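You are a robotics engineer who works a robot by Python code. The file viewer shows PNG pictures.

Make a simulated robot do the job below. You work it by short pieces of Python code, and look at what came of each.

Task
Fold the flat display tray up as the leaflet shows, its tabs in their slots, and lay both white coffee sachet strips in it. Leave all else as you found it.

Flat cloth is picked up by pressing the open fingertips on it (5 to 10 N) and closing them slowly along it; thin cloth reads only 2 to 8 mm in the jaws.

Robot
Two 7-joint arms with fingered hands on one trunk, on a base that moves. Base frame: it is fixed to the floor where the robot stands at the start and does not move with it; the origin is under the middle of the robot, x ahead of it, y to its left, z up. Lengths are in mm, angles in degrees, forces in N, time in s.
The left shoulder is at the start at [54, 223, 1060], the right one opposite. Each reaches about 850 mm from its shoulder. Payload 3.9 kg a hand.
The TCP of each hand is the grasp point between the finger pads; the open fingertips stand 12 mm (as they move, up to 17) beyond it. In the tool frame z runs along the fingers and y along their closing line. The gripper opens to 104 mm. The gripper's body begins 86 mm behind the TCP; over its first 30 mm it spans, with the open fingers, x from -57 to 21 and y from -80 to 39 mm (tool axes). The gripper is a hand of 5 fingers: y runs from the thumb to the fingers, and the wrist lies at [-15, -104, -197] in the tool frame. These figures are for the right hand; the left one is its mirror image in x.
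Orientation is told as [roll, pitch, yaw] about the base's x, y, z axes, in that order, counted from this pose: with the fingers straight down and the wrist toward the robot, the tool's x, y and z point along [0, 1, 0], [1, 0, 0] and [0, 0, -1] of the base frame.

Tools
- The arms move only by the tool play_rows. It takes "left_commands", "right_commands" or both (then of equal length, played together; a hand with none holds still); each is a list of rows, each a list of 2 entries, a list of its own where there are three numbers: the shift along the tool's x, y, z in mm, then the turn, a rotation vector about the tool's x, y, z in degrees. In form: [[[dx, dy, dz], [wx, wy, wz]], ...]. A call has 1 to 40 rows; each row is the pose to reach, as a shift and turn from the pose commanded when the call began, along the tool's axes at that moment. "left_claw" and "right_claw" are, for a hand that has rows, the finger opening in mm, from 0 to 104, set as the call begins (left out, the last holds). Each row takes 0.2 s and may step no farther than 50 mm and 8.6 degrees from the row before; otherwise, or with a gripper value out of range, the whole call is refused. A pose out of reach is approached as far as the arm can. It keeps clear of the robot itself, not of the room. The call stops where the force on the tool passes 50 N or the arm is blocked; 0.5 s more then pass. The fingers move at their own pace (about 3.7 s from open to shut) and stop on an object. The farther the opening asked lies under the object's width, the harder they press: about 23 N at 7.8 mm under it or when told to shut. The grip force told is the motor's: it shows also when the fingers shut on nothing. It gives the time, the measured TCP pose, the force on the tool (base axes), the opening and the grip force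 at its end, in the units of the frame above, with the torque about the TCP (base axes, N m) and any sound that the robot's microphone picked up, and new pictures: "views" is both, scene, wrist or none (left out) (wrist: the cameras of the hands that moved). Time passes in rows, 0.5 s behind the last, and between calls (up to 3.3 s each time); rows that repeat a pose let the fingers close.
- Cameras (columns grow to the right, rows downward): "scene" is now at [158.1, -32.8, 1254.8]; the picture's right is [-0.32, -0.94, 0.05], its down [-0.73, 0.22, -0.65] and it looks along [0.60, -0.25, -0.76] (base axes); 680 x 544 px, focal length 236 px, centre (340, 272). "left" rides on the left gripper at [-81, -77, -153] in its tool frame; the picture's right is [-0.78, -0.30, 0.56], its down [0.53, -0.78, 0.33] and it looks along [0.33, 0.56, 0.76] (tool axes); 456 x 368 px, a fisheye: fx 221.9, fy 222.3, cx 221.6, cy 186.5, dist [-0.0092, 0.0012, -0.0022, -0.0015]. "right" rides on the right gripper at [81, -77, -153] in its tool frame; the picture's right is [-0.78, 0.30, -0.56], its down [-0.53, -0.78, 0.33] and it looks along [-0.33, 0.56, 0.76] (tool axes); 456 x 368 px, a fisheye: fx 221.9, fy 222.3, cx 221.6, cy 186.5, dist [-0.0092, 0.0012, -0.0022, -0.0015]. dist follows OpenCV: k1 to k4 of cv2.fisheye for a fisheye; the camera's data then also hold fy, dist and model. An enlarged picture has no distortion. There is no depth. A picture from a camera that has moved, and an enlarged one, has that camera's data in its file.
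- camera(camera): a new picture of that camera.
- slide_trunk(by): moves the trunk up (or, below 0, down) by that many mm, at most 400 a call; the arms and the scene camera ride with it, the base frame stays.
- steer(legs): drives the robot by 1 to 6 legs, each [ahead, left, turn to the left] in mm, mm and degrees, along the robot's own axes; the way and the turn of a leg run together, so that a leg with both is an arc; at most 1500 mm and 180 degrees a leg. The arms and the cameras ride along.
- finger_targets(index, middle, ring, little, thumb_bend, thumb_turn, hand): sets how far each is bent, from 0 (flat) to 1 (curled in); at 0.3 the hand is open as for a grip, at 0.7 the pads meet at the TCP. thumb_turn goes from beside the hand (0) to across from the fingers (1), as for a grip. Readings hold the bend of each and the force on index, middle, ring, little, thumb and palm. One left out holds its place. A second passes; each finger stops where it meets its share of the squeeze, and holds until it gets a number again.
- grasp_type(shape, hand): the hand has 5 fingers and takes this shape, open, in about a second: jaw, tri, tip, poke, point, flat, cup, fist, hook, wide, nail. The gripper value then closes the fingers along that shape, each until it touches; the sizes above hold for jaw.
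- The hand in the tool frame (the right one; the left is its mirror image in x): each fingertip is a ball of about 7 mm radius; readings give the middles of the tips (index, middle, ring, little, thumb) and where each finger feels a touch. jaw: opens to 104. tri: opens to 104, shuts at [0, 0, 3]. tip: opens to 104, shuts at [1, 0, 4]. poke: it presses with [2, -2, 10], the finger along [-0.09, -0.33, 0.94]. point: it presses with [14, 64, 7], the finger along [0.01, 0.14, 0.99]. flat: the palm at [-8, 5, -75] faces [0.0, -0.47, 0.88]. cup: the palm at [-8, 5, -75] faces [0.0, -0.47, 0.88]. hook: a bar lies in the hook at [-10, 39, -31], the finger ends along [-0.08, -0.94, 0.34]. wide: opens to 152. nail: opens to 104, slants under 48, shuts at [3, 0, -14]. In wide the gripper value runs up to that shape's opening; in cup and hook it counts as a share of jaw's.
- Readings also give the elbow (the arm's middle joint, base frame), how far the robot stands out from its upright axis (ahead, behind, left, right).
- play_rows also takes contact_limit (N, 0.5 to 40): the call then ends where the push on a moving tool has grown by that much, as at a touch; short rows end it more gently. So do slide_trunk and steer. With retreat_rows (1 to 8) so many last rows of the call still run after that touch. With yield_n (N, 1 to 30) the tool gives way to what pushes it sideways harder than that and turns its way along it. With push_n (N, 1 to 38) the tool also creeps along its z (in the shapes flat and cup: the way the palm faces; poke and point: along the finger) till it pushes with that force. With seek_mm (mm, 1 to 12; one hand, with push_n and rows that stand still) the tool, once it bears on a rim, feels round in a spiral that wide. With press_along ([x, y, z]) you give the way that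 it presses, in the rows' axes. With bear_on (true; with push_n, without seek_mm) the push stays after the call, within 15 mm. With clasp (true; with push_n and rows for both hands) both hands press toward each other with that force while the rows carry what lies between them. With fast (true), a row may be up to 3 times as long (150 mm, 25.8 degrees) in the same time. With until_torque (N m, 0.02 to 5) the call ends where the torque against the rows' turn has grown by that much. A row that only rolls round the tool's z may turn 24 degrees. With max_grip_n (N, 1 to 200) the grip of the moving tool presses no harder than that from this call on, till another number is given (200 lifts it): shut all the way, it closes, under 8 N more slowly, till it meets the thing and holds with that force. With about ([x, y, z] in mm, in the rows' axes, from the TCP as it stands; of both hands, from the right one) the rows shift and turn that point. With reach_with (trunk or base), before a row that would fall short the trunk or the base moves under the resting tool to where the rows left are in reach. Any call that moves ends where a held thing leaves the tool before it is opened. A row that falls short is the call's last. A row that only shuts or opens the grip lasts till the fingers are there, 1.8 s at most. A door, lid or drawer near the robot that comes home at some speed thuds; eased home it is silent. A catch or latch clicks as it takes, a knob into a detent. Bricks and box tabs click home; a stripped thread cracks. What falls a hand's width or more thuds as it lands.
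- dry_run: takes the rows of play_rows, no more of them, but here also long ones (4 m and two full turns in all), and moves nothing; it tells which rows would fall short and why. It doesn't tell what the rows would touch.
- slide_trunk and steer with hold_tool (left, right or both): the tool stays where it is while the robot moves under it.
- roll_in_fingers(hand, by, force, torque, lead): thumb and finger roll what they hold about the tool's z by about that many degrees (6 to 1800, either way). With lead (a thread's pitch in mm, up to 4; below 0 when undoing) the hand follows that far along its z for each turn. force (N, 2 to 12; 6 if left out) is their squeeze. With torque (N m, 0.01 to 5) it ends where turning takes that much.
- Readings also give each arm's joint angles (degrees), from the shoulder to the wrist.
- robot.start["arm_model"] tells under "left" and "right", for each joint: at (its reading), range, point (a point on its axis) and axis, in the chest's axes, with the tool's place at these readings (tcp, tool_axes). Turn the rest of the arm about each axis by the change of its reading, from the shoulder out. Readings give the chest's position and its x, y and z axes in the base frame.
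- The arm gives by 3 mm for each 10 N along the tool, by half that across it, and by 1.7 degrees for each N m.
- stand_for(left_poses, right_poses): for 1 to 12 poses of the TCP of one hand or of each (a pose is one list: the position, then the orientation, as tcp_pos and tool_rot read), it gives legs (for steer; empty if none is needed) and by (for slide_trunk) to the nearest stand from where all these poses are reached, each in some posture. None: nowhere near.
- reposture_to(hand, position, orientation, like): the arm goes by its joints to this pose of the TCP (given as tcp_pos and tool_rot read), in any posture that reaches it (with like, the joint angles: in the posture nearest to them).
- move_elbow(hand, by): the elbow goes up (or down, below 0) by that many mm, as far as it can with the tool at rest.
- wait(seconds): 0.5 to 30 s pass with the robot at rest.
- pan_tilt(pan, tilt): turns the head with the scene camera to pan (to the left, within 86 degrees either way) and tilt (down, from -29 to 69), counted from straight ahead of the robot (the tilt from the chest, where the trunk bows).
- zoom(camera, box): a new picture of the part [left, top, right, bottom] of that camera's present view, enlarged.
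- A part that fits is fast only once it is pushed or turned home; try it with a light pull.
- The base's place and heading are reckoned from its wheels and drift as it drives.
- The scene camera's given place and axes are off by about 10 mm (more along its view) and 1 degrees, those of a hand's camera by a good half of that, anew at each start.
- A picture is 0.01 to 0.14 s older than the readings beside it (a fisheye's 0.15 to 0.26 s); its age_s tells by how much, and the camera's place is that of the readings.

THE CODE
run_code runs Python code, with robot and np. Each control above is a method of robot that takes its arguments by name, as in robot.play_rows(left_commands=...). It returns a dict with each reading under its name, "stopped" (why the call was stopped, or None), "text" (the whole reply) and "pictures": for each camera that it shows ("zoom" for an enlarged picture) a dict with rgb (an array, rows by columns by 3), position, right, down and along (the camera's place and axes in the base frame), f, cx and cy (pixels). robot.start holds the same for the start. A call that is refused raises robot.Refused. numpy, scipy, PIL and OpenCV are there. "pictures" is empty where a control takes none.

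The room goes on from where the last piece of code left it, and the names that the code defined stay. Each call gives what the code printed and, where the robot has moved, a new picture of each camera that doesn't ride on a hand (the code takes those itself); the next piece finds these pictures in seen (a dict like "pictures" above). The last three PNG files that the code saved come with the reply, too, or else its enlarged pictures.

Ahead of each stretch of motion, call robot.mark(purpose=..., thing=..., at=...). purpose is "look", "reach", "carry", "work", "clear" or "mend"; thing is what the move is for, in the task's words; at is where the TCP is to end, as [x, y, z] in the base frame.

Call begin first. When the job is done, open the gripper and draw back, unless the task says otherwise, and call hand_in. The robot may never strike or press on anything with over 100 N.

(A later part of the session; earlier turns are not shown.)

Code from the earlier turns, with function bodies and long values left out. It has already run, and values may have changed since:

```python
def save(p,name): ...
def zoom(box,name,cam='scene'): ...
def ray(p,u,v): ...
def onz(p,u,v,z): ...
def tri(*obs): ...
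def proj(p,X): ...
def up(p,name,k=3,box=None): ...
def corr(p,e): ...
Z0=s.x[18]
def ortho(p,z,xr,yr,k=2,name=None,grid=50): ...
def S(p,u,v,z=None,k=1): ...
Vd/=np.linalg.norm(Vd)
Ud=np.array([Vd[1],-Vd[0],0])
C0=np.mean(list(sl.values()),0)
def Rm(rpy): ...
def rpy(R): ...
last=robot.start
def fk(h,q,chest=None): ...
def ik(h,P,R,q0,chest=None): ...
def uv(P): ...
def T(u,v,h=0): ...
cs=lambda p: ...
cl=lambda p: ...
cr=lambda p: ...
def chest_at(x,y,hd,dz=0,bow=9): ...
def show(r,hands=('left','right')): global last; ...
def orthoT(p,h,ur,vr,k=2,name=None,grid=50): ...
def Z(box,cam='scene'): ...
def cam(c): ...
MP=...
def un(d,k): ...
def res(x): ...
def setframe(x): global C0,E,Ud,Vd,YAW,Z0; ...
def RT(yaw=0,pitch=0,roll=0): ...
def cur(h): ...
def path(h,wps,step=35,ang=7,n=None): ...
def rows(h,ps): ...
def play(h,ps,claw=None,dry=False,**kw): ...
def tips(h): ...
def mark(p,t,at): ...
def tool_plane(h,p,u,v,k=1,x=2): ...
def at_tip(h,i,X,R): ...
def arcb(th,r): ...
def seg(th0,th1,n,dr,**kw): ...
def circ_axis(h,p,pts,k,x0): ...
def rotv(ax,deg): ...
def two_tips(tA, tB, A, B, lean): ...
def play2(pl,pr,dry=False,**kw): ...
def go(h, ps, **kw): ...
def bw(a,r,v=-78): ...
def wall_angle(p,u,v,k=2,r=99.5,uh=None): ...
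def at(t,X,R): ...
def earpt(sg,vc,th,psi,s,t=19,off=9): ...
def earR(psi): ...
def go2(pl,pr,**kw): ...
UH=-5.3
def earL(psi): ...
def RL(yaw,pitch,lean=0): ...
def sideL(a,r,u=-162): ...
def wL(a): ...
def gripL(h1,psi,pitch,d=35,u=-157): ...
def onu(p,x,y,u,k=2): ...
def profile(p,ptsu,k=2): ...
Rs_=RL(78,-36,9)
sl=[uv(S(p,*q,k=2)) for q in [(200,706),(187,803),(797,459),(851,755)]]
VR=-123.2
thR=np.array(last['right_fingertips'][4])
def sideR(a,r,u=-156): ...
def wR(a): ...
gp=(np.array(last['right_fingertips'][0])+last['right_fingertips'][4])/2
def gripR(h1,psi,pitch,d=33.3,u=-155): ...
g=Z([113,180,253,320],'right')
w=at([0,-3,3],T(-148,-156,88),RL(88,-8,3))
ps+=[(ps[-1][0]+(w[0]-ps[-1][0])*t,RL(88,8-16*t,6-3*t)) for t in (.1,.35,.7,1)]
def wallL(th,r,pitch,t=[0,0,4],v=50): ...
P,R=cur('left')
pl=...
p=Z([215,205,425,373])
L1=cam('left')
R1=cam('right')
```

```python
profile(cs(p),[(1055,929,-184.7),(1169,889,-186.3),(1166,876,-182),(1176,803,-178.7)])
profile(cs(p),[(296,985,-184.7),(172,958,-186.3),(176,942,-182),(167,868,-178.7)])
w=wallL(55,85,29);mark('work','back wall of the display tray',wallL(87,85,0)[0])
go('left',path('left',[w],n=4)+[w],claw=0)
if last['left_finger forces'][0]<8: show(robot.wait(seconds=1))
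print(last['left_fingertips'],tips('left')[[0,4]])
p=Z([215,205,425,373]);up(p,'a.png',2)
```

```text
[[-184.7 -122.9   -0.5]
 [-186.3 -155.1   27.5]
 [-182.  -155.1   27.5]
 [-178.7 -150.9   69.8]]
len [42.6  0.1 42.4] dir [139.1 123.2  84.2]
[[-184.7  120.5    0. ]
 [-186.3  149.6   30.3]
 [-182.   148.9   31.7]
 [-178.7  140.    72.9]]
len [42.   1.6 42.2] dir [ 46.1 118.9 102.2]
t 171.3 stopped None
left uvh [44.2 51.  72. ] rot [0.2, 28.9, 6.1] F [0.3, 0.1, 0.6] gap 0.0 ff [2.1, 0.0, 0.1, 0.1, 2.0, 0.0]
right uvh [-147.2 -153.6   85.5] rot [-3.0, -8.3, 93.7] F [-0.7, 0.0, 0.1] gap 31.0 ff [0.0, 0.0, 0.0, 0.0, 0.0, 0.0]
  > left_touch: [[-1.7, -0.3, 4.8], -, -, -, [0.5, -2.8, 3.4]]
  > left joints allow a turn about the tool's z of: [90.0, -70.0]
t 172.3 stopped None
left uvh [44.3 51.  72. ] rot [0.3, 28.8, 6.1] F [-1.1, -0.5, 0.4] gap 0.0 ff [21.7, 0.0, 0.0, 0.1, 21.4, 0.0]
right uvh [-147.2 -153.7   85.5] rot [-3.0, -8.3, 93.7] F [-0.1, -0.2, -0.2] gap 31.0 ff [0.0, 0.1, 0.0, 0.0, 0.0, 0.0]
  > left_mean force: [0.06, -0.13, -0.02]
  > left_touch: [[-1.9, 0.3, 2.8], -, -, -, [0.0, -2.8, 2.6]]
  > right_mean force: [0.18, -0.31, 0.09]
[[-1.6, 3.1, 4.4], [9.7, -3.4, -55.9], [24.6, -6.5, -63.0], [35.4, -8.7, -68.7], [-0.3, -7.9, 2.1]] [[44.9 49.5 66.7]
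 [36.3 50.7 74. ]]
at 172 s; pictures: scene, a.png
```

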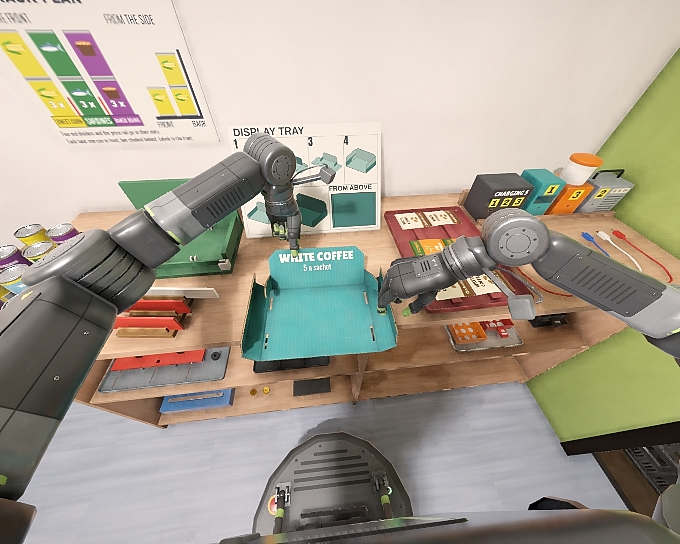

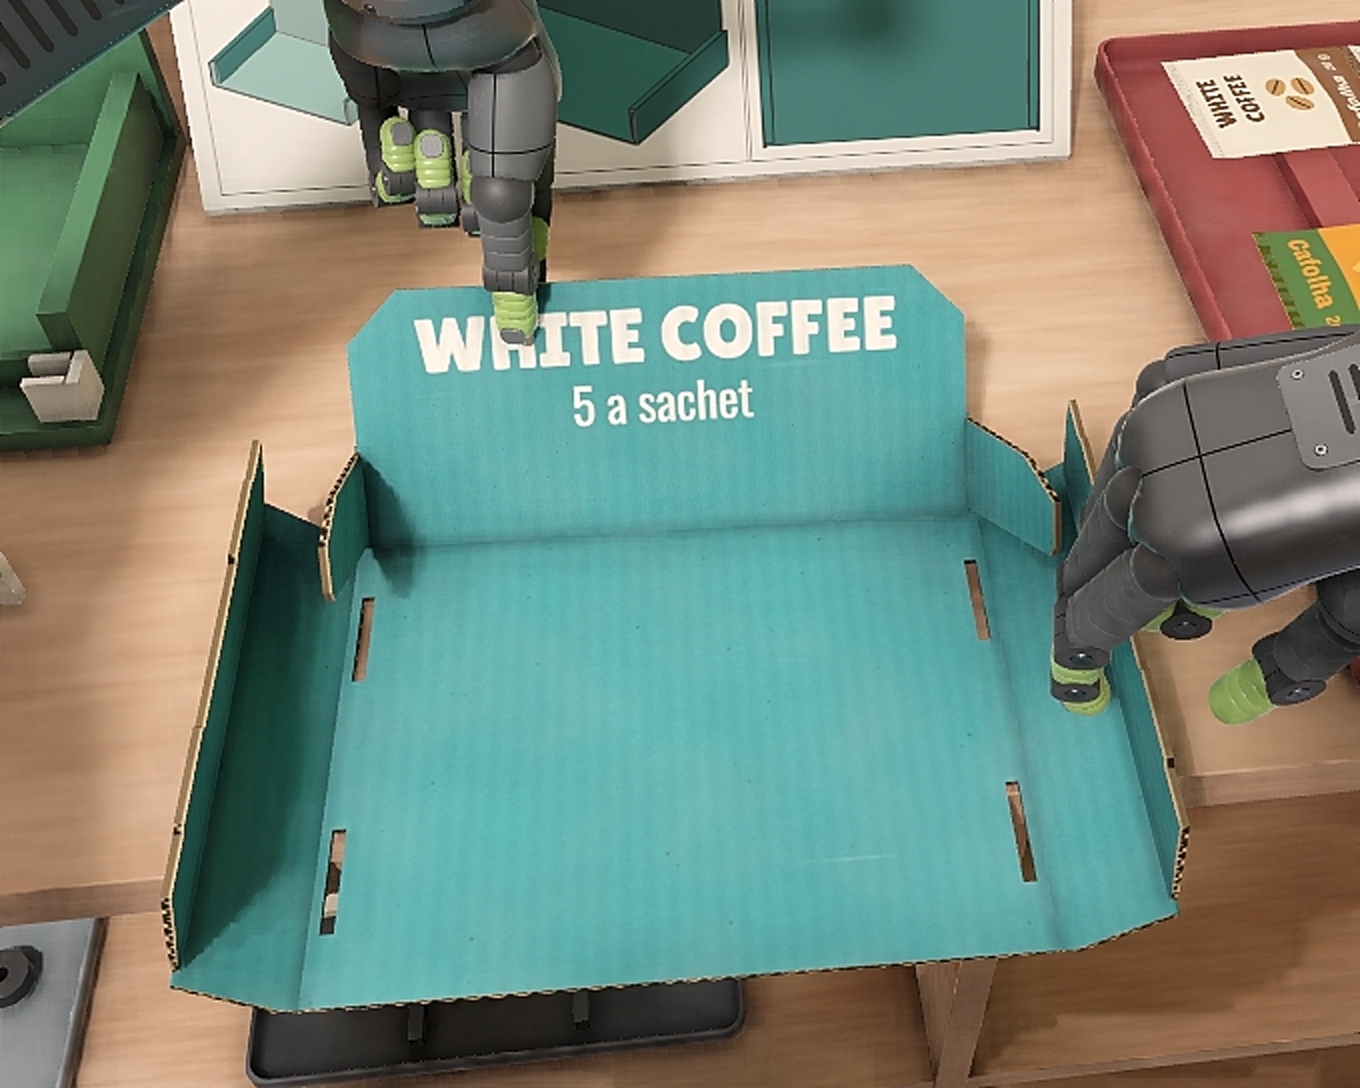

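```python
P,R=cur('left');d=72*Ud-10*Vd+np.array([0,0,1.])
pl=[(P+d*t,R) for t in [.02,.08,.18,.3,.44,.58,.72,.84,.93,.98,1,1]]
Pr,Rr=two_tips([0,-24.2,3.7],[0.4,21.7,4.2],T(-62,-76,11),T(-60,-30,11),6)
P,R=cur('right')
pr=path('right',[(P+[0,0,14]+5*Ud,None),(T(-95,-85,96),Rr),(Pr+[0,0,50],Rr),(Pr+[0,0,5],Rr)],n=12)
mark('carry','flat display tray',pl[-1][0])
go2(pl,pr)
print(tips('left')[[0,4]],tips('right')[[0,4]])
p=Z([225,195,425,355]);up(p,'a.png',2)
L1=cam('left');R1=cam('right');up({'rgb':np.hstack([L1['rgb'],R1['rgb']])},'LR.png',1.6)
```

```text
t 175.8 stopped None
left uvh [113.7  40.9  73.8] rot [0.3, 28.8, 6.1] F [0.0, 0.1, 0.1] gap 0.0 ff [21.5, 0.1, 0.0, 0.0, 21.3, 0.0]
right uvh [-61.8 -53.1  20.3] rot [-5.7, -0.9, 93.1] F [0.7, -1.3, -0.3] gap 31.0 ff [0.1, 0.0, 0.0, 0.0, 0.0, 0.0]
  > left_touch: [[-0.9, 0.4, 3.4], -, -, -, [0.0, -3.5, 3.3]]
  > left joints allow a turn about the tool's z of: [40.0, -30.0]
  > right joints allow a turn about the tool's z of: [100.0, -160.0]
[[114.3  39.3  68.5]
 [105.8  40.6  75.8]] [[-60.8 -31.4  16.4]
 [-62.5 -77.2  16.3]]
at 176 s; pictures: scene, a.png, LR.png
```

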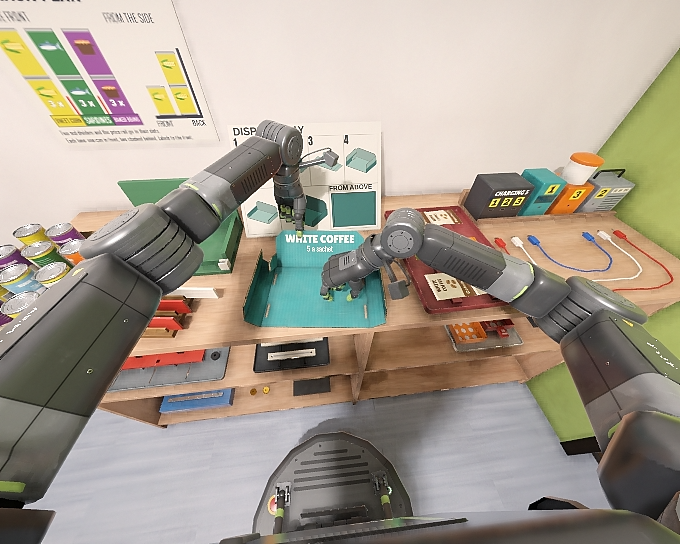

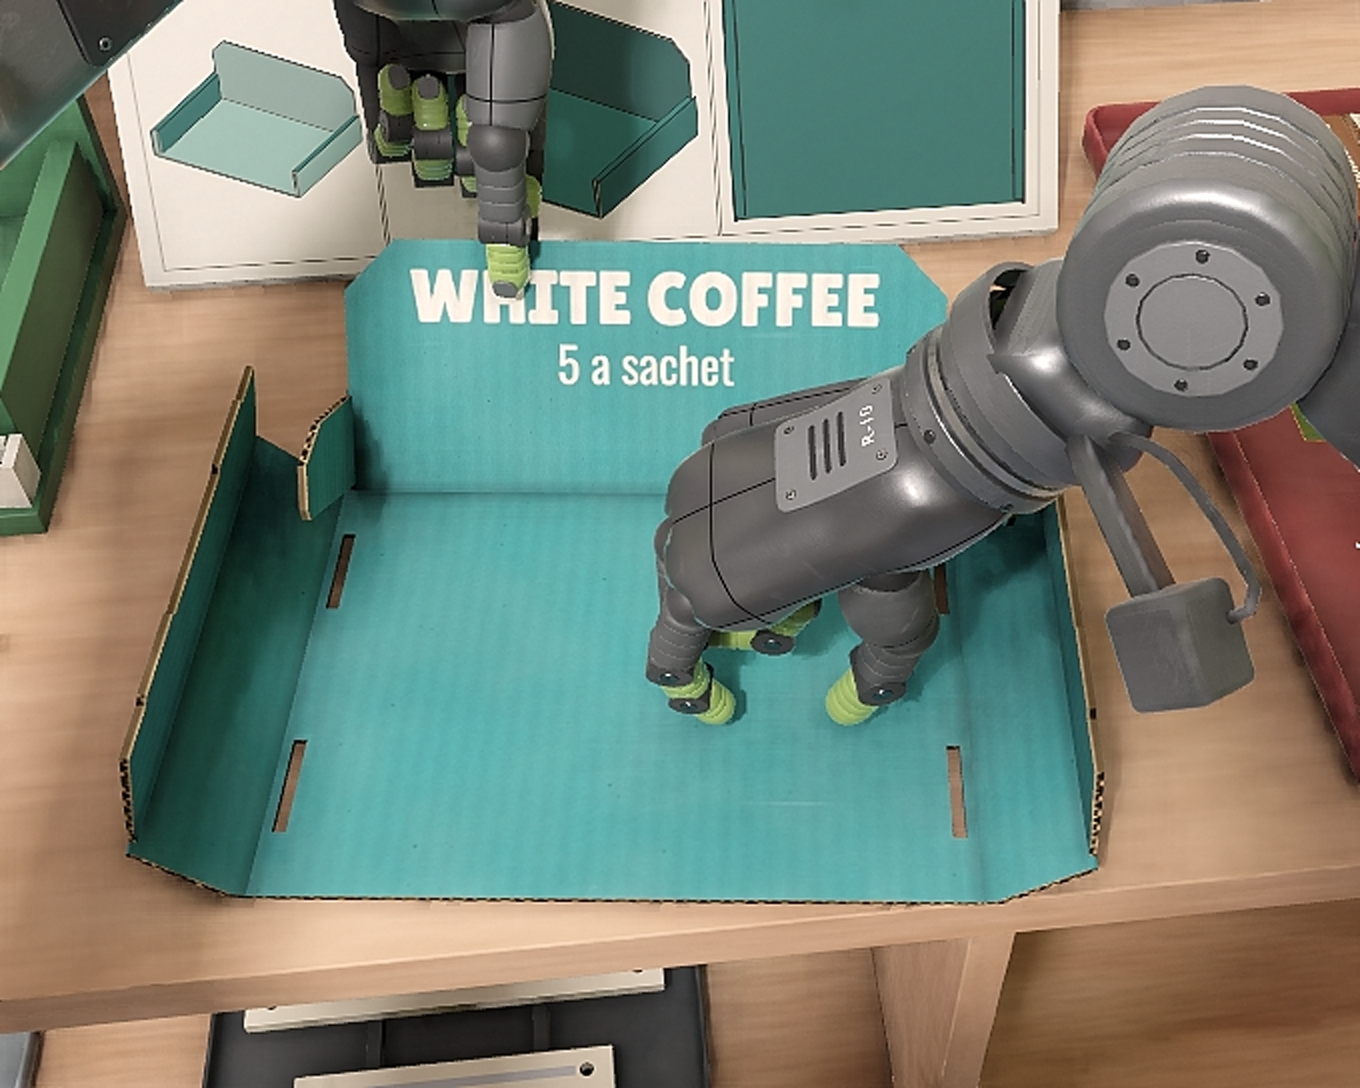

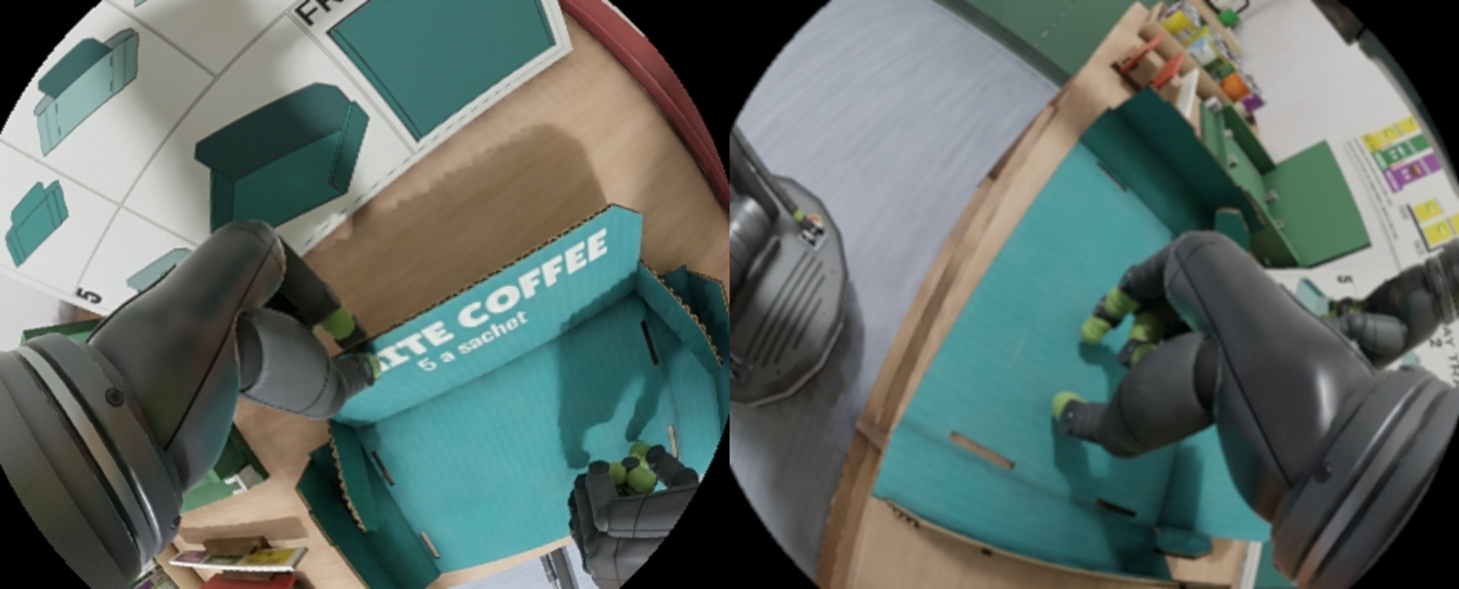

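```python
def fit_tray(p,d,k=2,h=0):
    A=np.array([MP[n] for n in d])*1.003;B=np.array([uv(S(p,*q,k=k,z=Z0+h))[:2] for q in d.values()])
    a,b=A-A.mean(0),B-B.mean(0);th=np.arctan2((a[:,0]*b[:,1]-a[:,1]*b[:,0]).sum(),(a*b).sum())
    M=np.array([[np.cos(th),-np.sin(th)],[np.sin(th),np.cos(th)]]);c=B.mean(0)-M@A.mean(0)
    print('centre',c,'yaw',round(np.degrees(th),2),'res',(A@M.T+c-B).round(1).tolist());return c,np.degrees(th)
c,ty=fit_tray(p,{'FLb':(300,740),'FLf':(279,831),'FRb':(953,745),'FRf':(961,837)},h=1)
C00,U00,V00,YAW00=C0.copy(),Ud.copy(),Vd.copy(),YAW
def reframe(c,ty):
    global C0,Ud,Vd,YAW
    C0=T(c[0],c[1],0);YAW=YAW+ty;a=np.radians(YAW);Ud=np.array([np.cos(a),np.sin(a),0]);Vd=np.array([-np.sin(a),np.cos(a),0])
reframe(c,ty);UH=90.
P,R=cur('right');mark('work','flat display tray',P-[0,0,9])
go('right',[(P-[0,0,d],None) for d in (3,5,6,6,6)],push_n=12,bear_on=True,press_along=(R.T@[0,0,-1]).tolist())
gl=(np.array(last['left_fingertips'][0])+last['left_fingertips'][4])/2;G=tips('left')[[0,4]].mean(0)
r0=np.hypot(G[0]-UH,G[2]+1.4);a0=np.degrees(np.arctan2(G[2]+1.4,G[0]-UH));print(G,r0,a0)
ps=path('left',[wallL(a,r0,np.interp(a,[a0,88],[29,2]),t=gl,v=G[1]) for a in np.linspace(a0,88,9)[1:]],n=9)
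mark('work','back wall of the display tray',ps[-1][0])
go('left',ps)
P,R=cur('left')
go('left',[(P,None)]*5,push_n=16,bear_on=True,press_along=(R.T@[0,0,-1]).tolist())
print(tips('left')[[0,4]],last['left_fingertips'])
p=Z([225,195,425,355]);up(p,'a.png',2)
L1=cam('left');R1=cam('right');up({'rgb':np.hstack([L1['rgb'],R1['rgb']])},'LR.png',1.6)
```

```text
centre [-35.8   0.3] yaw -4.76 res [[0.0, -0.4], [-0.1, -0.1], [-0.1, 0.2], [0.2, 0.3]]
t 177.3 stopped None
left uvh [146.4  52.4  72.3] rot [0.3, 28.8, 6.1] F [-2.3, -1.2, -0.4] gap 0.0 ff [21.3, 0.0, 0.1, 0.0, 20.5, 0.1]
right uvh [-21.2 -54.9  14.4] rot [-6.1, -0.8, 93.2] F [0.1, -1.2, 13.0] gap 30.5 ff [0.0, 0.0, 0.0, 0.1, 13.1, 0.1]
  > left_mean force: [-1.18, -0.89, 0.03]
  > left_touch: [[-0.5, -0.4, 4.5], -, -, -, [-0.2, -3.2, 3.0]]
  > right_mean force: [-1.07, -1.31, 14.68]
  > right_still pressing with: 12
  > right_touch: [-, -, -, -, [3.6, -27.3, 11.8]]
  > right joints allow a turn about the tool's z of: [100.0, -160.0]
[142.9  51.1  70.6] 89.34240051972354 53.72766486628576
t 179.6 stopped None
left uvh [95.4 54.4 93.5] rot [-0.1, 2.0, 1.1] F [2.9, 1.4, -4.0] gap 0.0 ff [22.3, 0.0, 0.1, 0.0, 19.8, 0.0]
right uvh [-21.3 -53.7  14.1] rot [-6.0, -1.0, 93.2] F [-1.1, -0.7, 13.0] gap 29.8 ff [4.9, 0.1, 0.0, 0.1, 7.7, 0.0]
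  > left_touch: [[-2.6, 0.3, 4.0], -, -, -, [0.2, -3.5, 1.9]]
  > right_still pressing with: 12
  > right_touch: [[3.1, 24.5, 11.5], -, -, -, [3.6, -27.4, 12.5]]
  > left joints allow a turn about the tool's z of: [120.0, -110.0]
t 180.8 stopped None
left uvh [95.8 54.4 88.7] rot [-0.3, 1.6, 1.1] F [2.4, 3.8, 11.5] gap 0.0 ff [24.2, 0.0, 0.0, 0.0, 22.6, 0.0]
right uvh [-22.3 -54.8  13.8] rot [-5.9, -0.6, 93.2] F [-0.5, 0.1, 11.0] gap 31.8 ff [0.1, 0.1, 0.1, 0.0, 11.1, 0.1]
  > left_mean force: [2.29, 3.39, 4.76]
  > left_still pressing with: 16
  > left_touch: [[-2.0, 0.0, 4.5], -, -, -, [-0.2, -3.2, 2.0]]
  > right_mean force: [-0.41, -0.33, 10.96]
  > right_still pressing with: 12
  > right_touch: [-, -, -, -, [3.0, -26.1, 12.0]]
  > left joints allow a turn about the tool's z of: [120.0, -110.0]
[[98.7 52.7 84.2]
 [87.8 54.  86.8]] [[-1.6, 3.1, 4.4], [8.9, -2.0, -59.5], [24.7, -5.2, -65.8], [36.2, -5.4, -70.8], [-0.3, -7.9, 2.1]]
at 181 s; pictures: scene, a.png, LR.png
```

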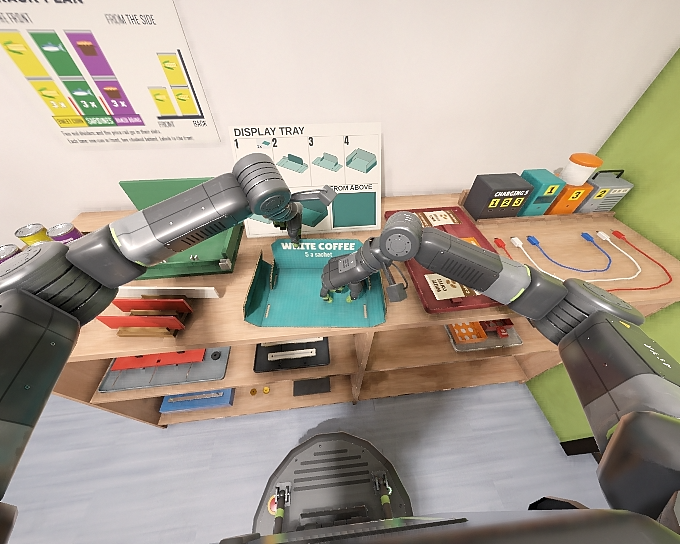

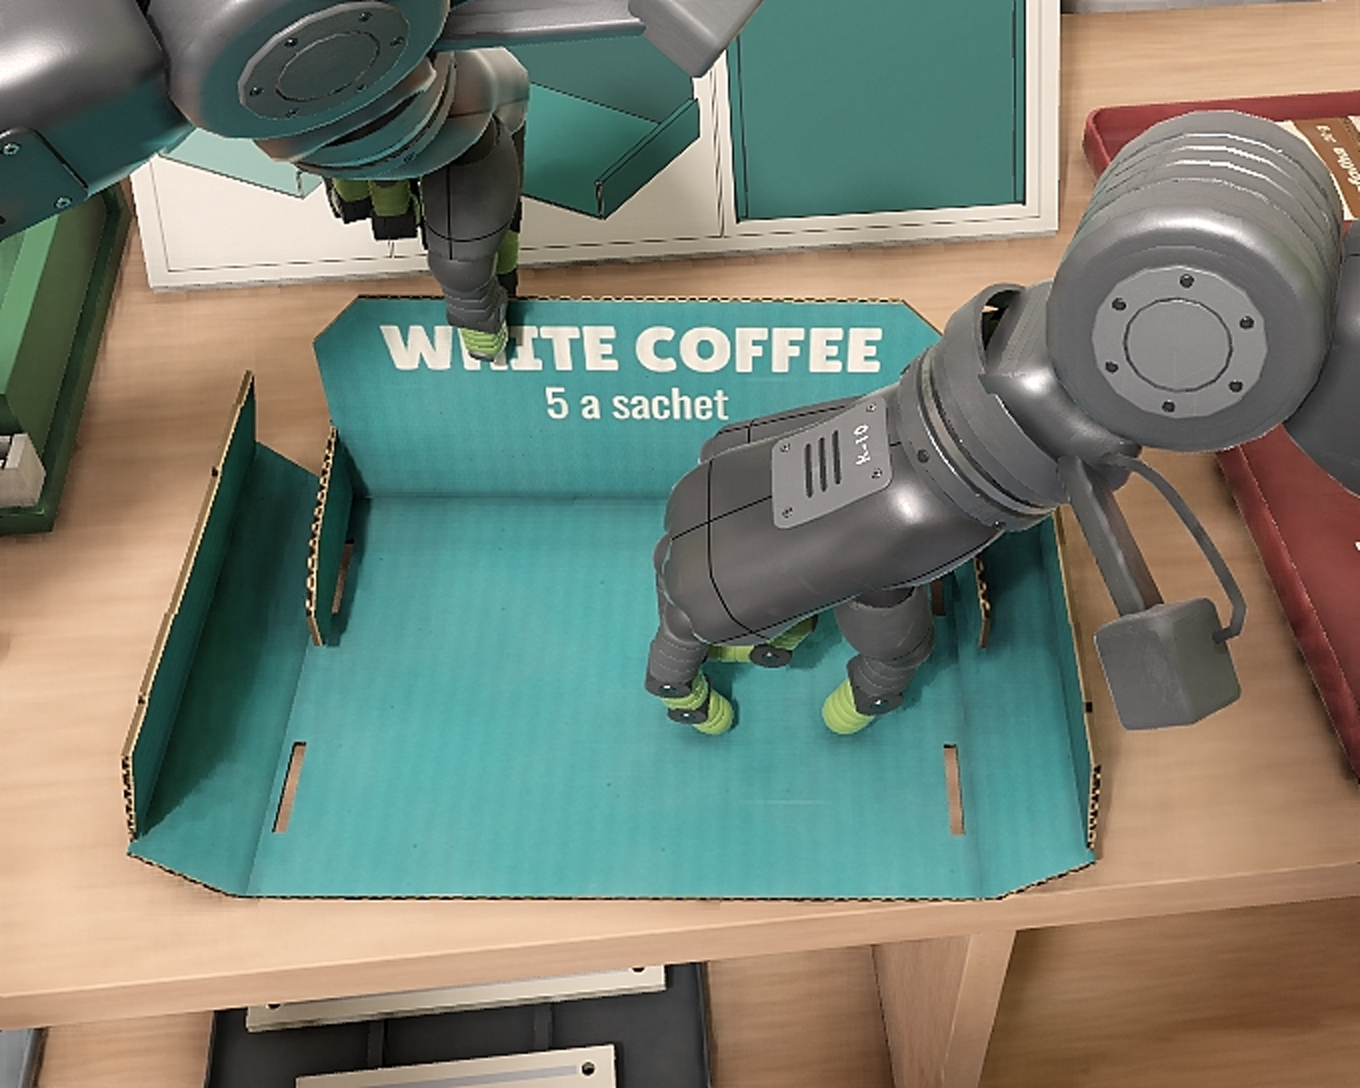

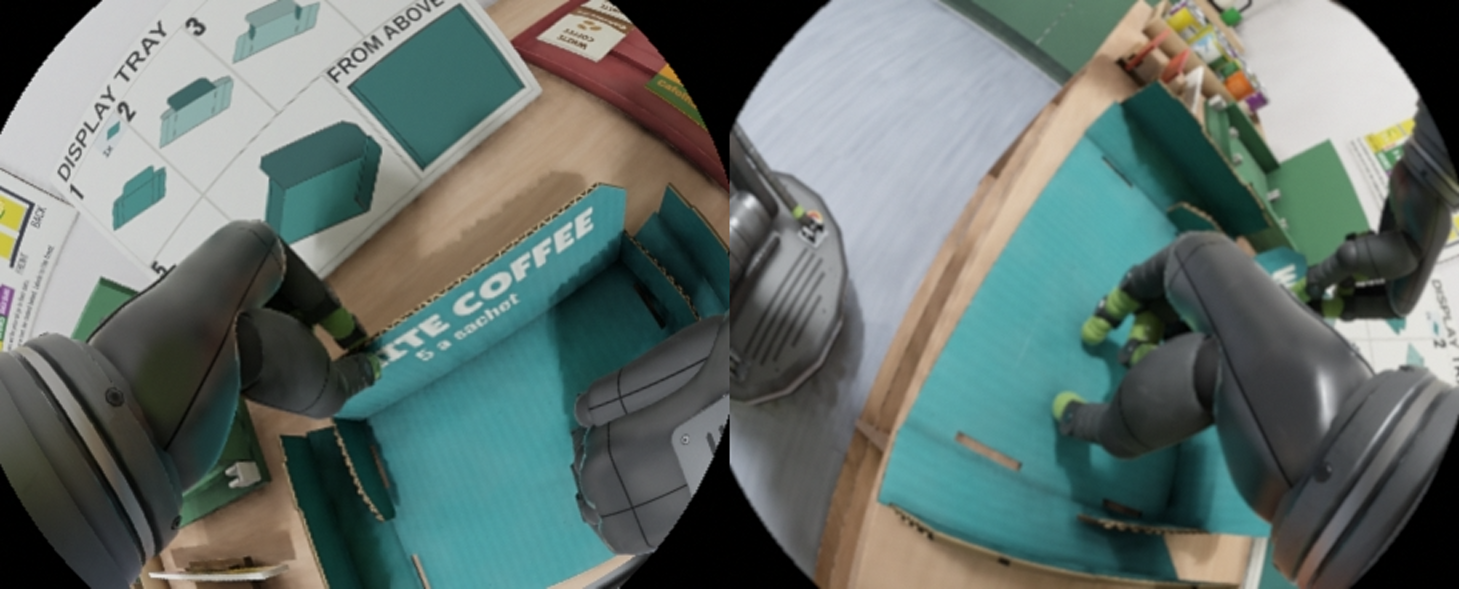

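```python
c,ty=fit_tray(p,{'FLb':(299,742),'FLf':(279,832),'FRb':(950,744),'FRf':(958,835)});reframe(c,ty)
iR=np.array([0.4,21.7,4.2])
def rollR(o,h,pitch,u=0): return at(iR,T(u,-121.8-o,h),RL(90,pitch,3))
ps=path('right',[(T(-24,-68,36),None),(T(-24,-103,76),RL(89,0,5)),(T(-18,-122,95),RL(90,-3,4)),rollR(40,94,-20,-4),rollR(48,76,-27),rollR(44,63,-27)],step=16)
mark('reach','right side wall of the display tray',ps[-1][0])
go('right',ps,claw=31);print(tips('right')[[0,4]])
key=[(35,62,-27),(18.2,65,-27),(0.6,63,-27),(-13.7,57.4,-27),(-25.9,52.6,-27),(-33.5,46.2,-23)]
ps=path('right',[rollR(*k) for k in key],step=7)
mark('work','right side wall of the display tray',ps[-1][0])
go('right',ps);print(tips('right')[[0,4]],last['right_fingertips'])
p=Z([290,215,430,327]);up(p,'a.png',2)
L1=cam('left');R1=cam('right');up({'rgb':np.hstack([L1['rgb'],R1['rgb']])},'LR.png',1.6)
```

```text
centre [-0.4  1.8] yaw 0.33 res [[0.2, -0.5], [-0.2, -0.2], [-0.1, 0.4], [0.1, 0.3]]
t 183.9 stopped None
left uvh [98.3 50.8 88.6] rot [-0.3, 1.7, 1.1] F [2.8, 4.5, 11.6] gap 0.0 ff [24.6, 0.1, 0.0, 0.0, 22.8, 0.0]
right uvh [   0.3 -187.2   51.2] rot [-3.2, -27.1, 92.2] F [-0.3, -0.8, 0.4] gap 30.5 ff [0.1, 0.0, 0.1, 0.0, 0.0, 0.0]
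  > left_still pressing with: 16
  > left_touch: [[-1.6, -0.1, 4.2], -, -, -, [-0.3, -3.4, 1.7]]
  > right joints allow a turn about the tool's z of: [40.0, -130.0]
[[   0.9 -165.2   58.1]
 [   0.2 -206.4   38.8]]
t 186.8 stopped None
left uvh [98.1 50.8 88.7] rot [-0.3, 1.7, 1.1] F [2.3, 4.2, 11.8] gap 0.0 ff [24.0, 0.0, 0.0, 0.0, 22.5, 0.0]
right uvh [  -0.3 -110.9   40.9] rot [-3.4, -23.1, 92.9] F [0.8, -1.8, 2.2] gap 32.8 ff [1.9, 0.0, 0.0, 0.0, 1.2, 0.0]
  > left_still pressing with: 16
  > left_touch: [[-2.3, -0.2, 3.3], -, -, -, [0.2, -2.0, 2.0]]
  > right_touch: [[2.0, 25.4, 12.0], -, -, -, [-0.3, -17.7, 6.3]]
  > right joints allow a turn about the tool's z of: [180.0, -150.0]
[[  -1.1  -87.    46.5]
 [   0.3 -131.6   28.2]] [[0.3, 24.2, 4.2], [-8.3, -4.1, -47.3], [-25.5, -7.5, -55.0], [-35.8, -9.0, -61.9], [0.2, -24.1, 3.5]]
at 187 s; pictures: scene, a.png, LR.png
```

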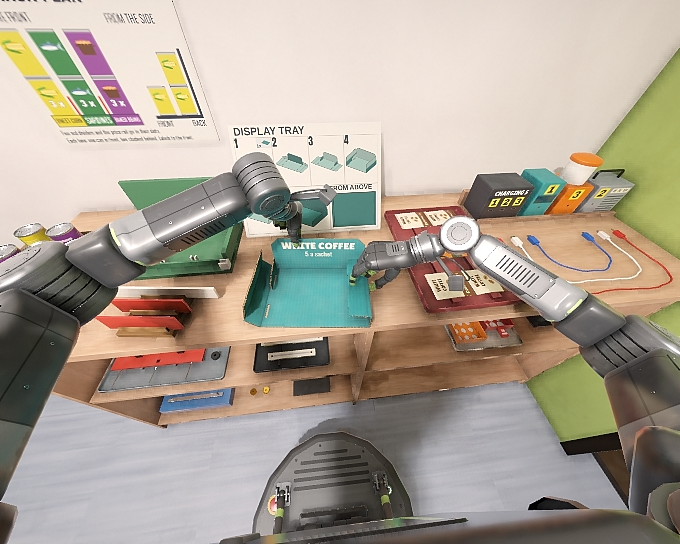

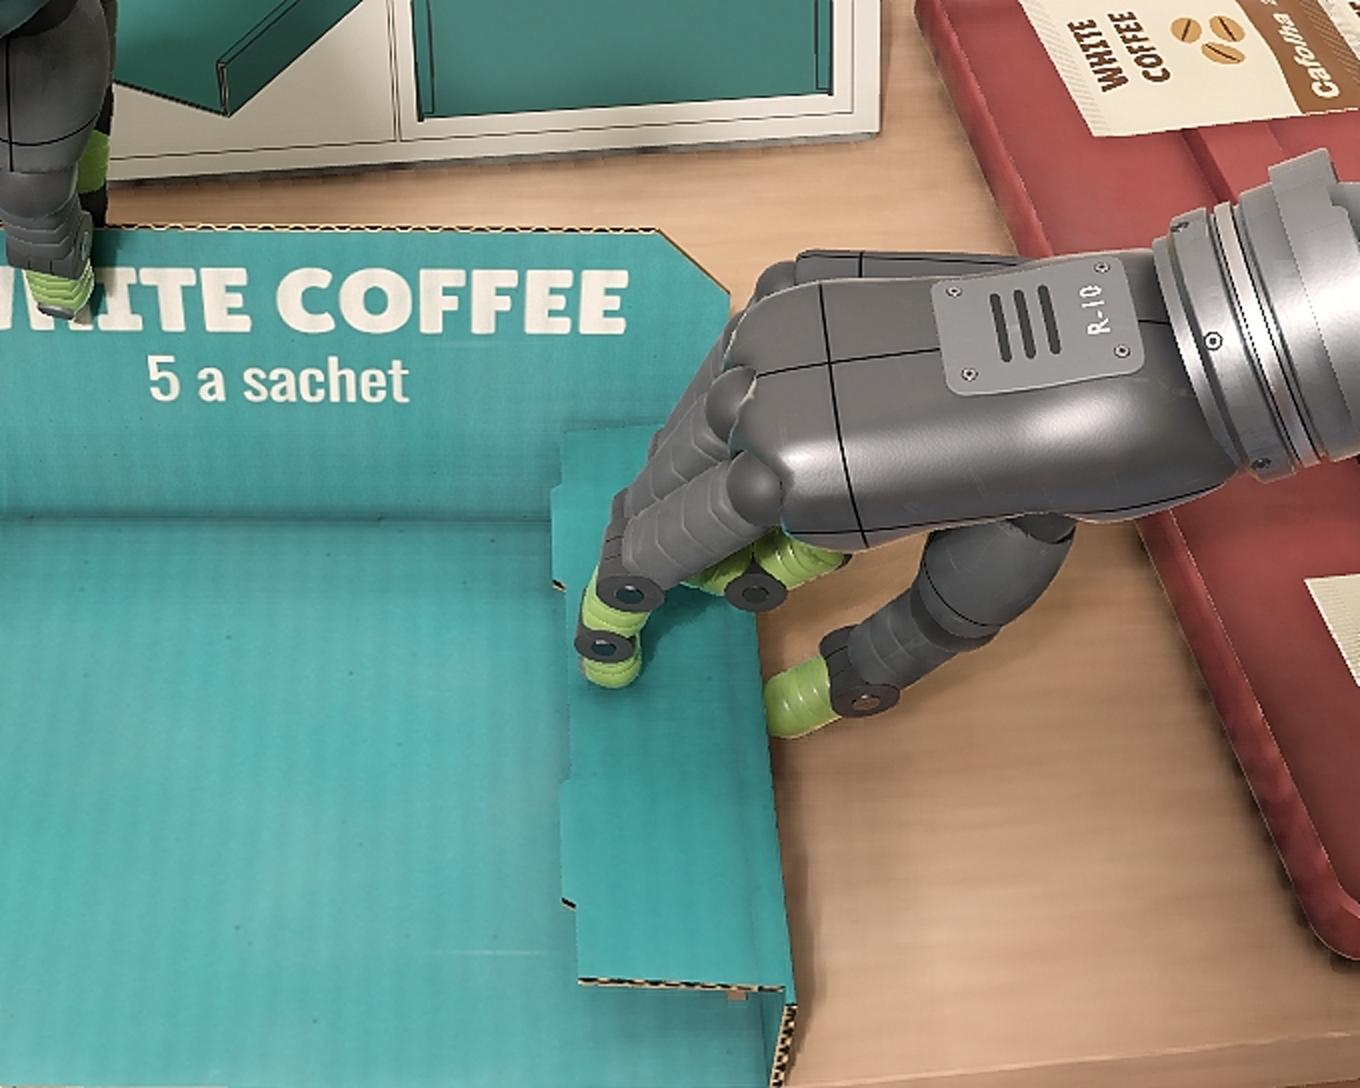

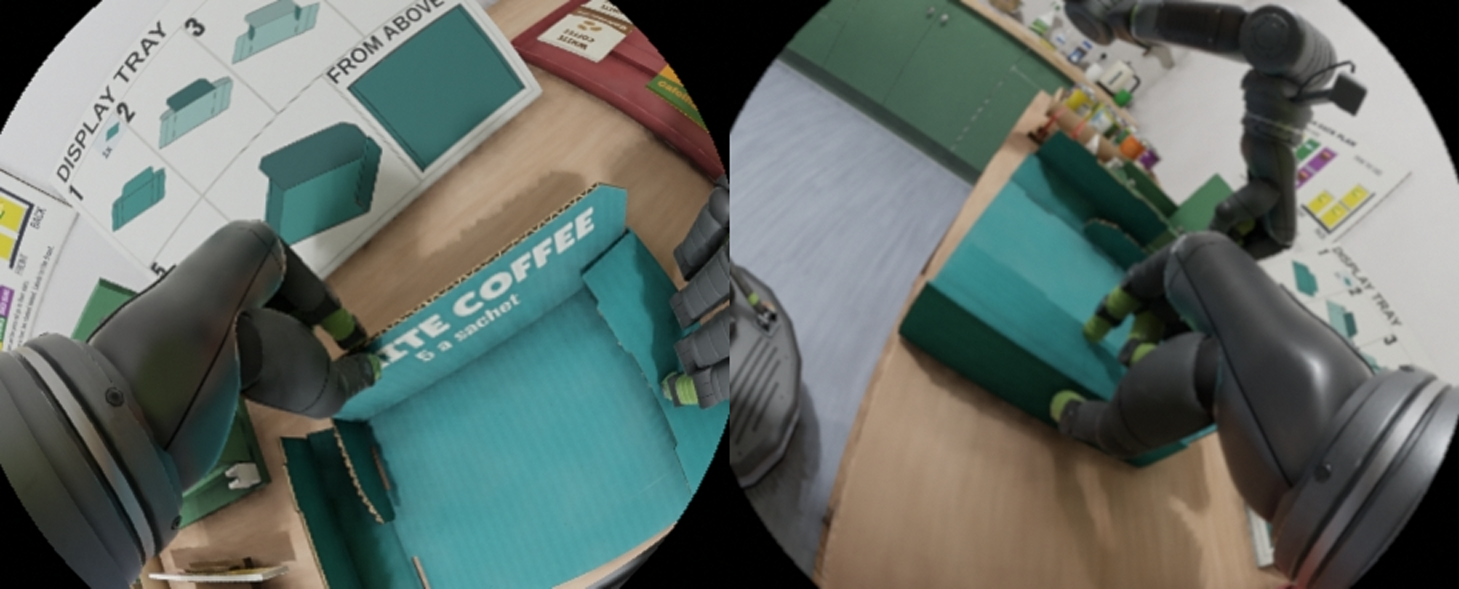

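```python
def thumbR(o,h,pitch,y): return at([0,y,3.6],T(0,-121.8-o,h),RL(90,pitch,3))
ps=[thumbR(9.5,np.interp(t,[0,1],[28,21]),np.interp(t,[0,1],[-23,-1]),np.interp(t,[0,.5,1],[-24,-22,-22])) for t in np.linspace(0,1,9)[1:]]
mark('work','right side wall of the display tray',ps[-1][0])
go('right',ps,claw=23);print(tips('right')[[0,4]],last['right_fingertips'])
p=Z([300,225,440,337]);up(p,'a.png',2)
L1=cam('left');R1=cam('right');up({'rgb':np.hstack([L1['rgb'],R1['rgb']])},'LR.png',1.6)
```

```text
t 188.9 stopped None
left uvh [96.2 50.8 88.3] rot [-0.3, 1.6, 1.1] F [2.0, 3.4, 11.1] gap 0.0 ff [24.0, 0.0, 0.0, 0.0, 22.7, 0.0]
right uvh [   0.5 -110.7   28.4] rot [-3.4, -1.0, 91.2] F [-0.3, -4.7, 8.8] gap 29.4 ff [5.0, 0.1, 0.1, 0.0, 5.5, 0.1]
  > left_still pressing with: 16
  > left_touch: [[-1.7, -0.4, 3.8], -, -, -, [0.0, -2.9, 2.3]]
  > right_touch: [[2.6, 17.3, 9.0], -, -, -, [0.0, -14.2, 2.1]]
  > right joints allow a turn about the tool's z of: [180.0, -150.0]
[[   1.5  -93.4   25.1]
 [   0.7 -131.3   25.4]] [[-0.8, 17.2, 3.7], [-7.8, -3.6, -50.9], [-25.4, -6.6, -58.8], [-37.3, -8.6, -64.8], [-0.1, -20.7, 2.7]]
at 189 s; pictures: scene, a.png, LR.png
```

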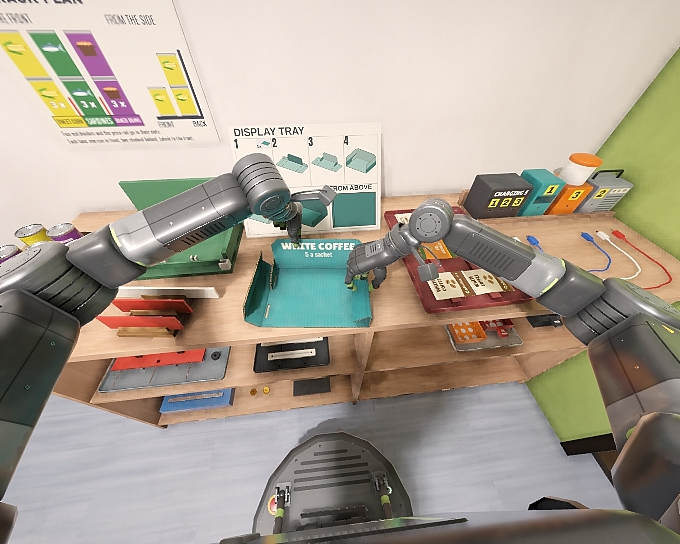

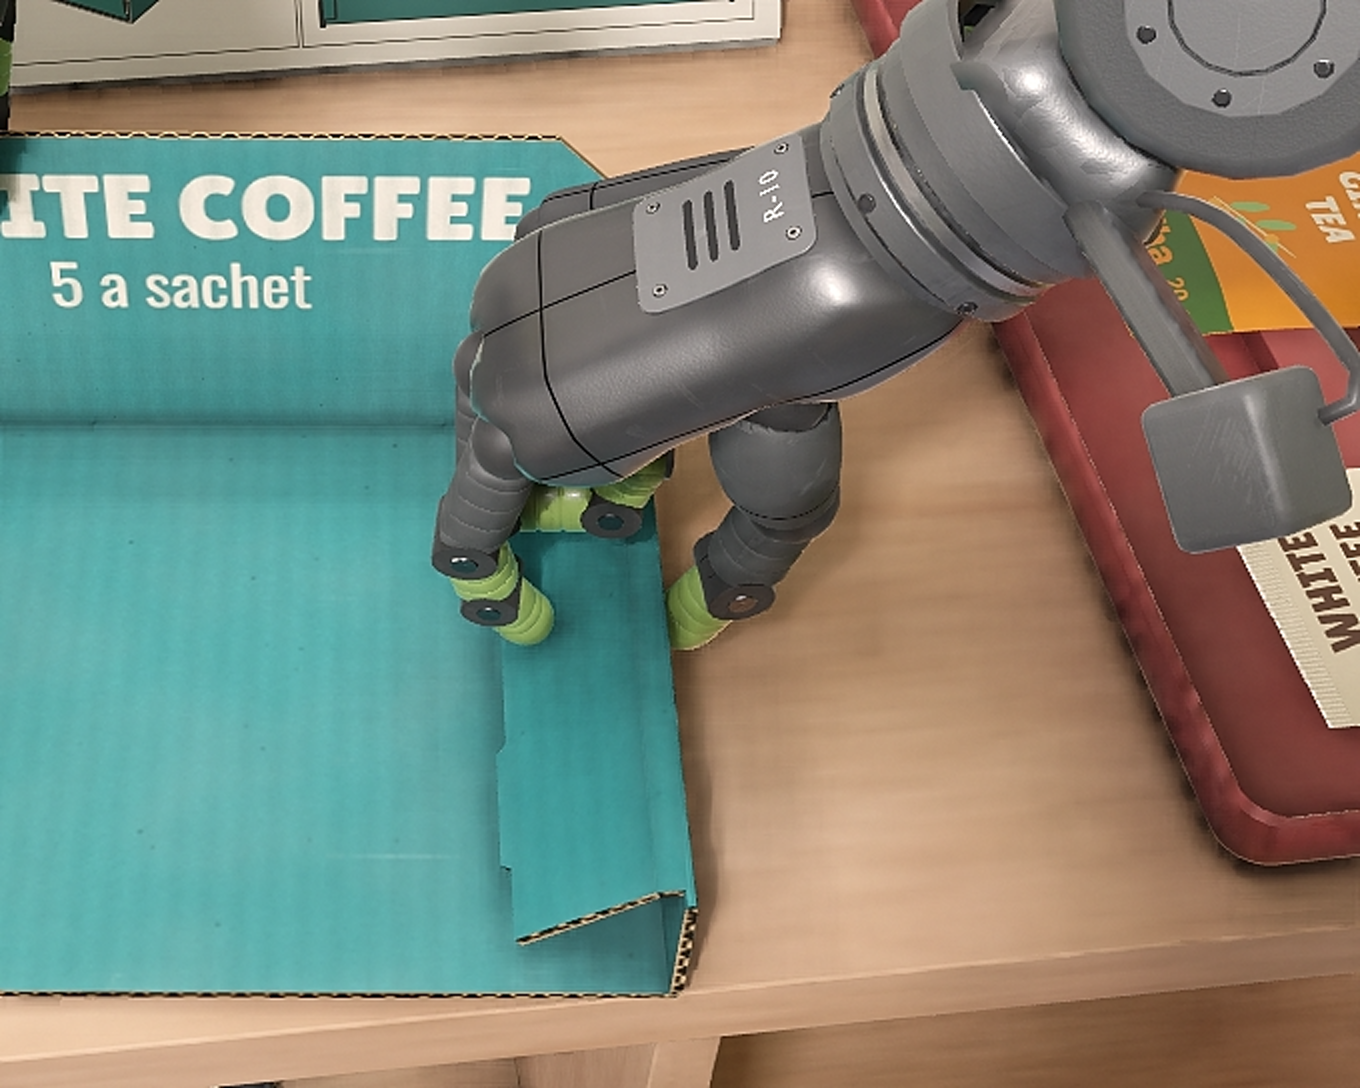

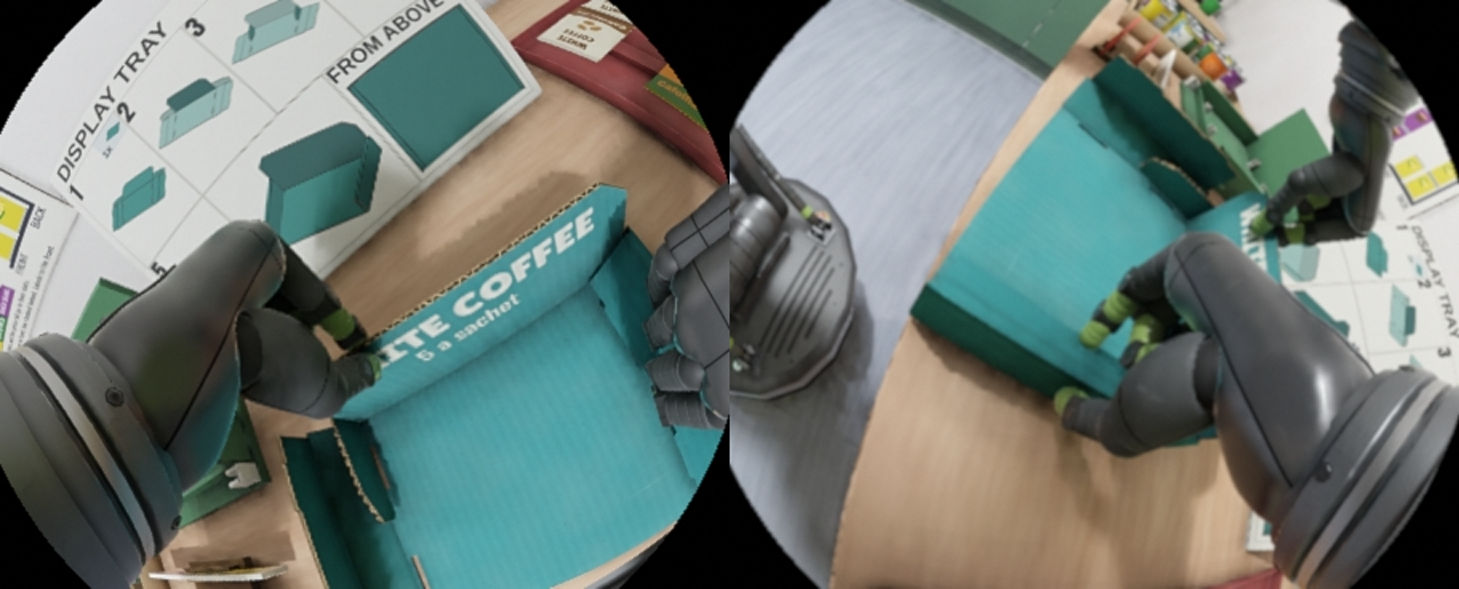

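```python
P,R=cur('right')
ps=[(P-Vd*5*t-[0,0,1.5*t],None) for t in (.2,.4,.6,.8,1,1,1,1)]
mark('work','tabs of the right side wall',ps[-1][0])
r=go('right',ps,claw=0);print(tips('right')[[0,4]],last['right_fingertips'])
p=Z([320,245,420,325]);up(p,'a.png',2)
p2=Z([350,298,390,330]);up(p2,'b.png',2)
L1=cam('left');R1=cam('right');up({'rgb':np.hstack([L1['rgb'],R1['rgb']])},'LR.png',1.6)
```

```text
t 190.6 stopped None
left uvh [96.2 50.9 88.3] rot [-0.3, 1.7, 1.1] F [2.0, 3.1, 11.7] gap 0.0 ff [23.8, 0.1, 0.0, 0.0, 22.9, 0.1]
right uvh [   0.2 -112.6   25.4] rot [-3.3, -1.1, 91.3] F [0.5, 0.5, 6.0] gap 30.8 ff [5.5, 0.0, 0.0, 0.0, 2.7, 0.0]
  > left_mean force: [2.15, 2.66, 12.0]
  > left_still pressing with: 16
  > left_touch: [[-2.1, -0.3, 4.2], -, -, -, [-0.3, -2.8, 1.8]]
  > right_mean force: [0.83, -0.56, 7.28]
  > right_touch: [[0.9, 17.6, 7.3], -, -, -, [0.7, -11.8, 2.4]]
  > right joints allow a turn about the tool's z of: [180.0, -150.0]
[[  -0.7  -93.4   22.7]
 [  -0.  -130.    23.2]] [[1.1, 19.1, 3.0], [-7.8, -3.6, -50.9], [-25.4, -6.6, -58.8], [-37.3, -8.6, -64.8], [0.4, -17.5, 1.9]]
at 191 s; pictures: scene, a.png, b.png, LR.png
```

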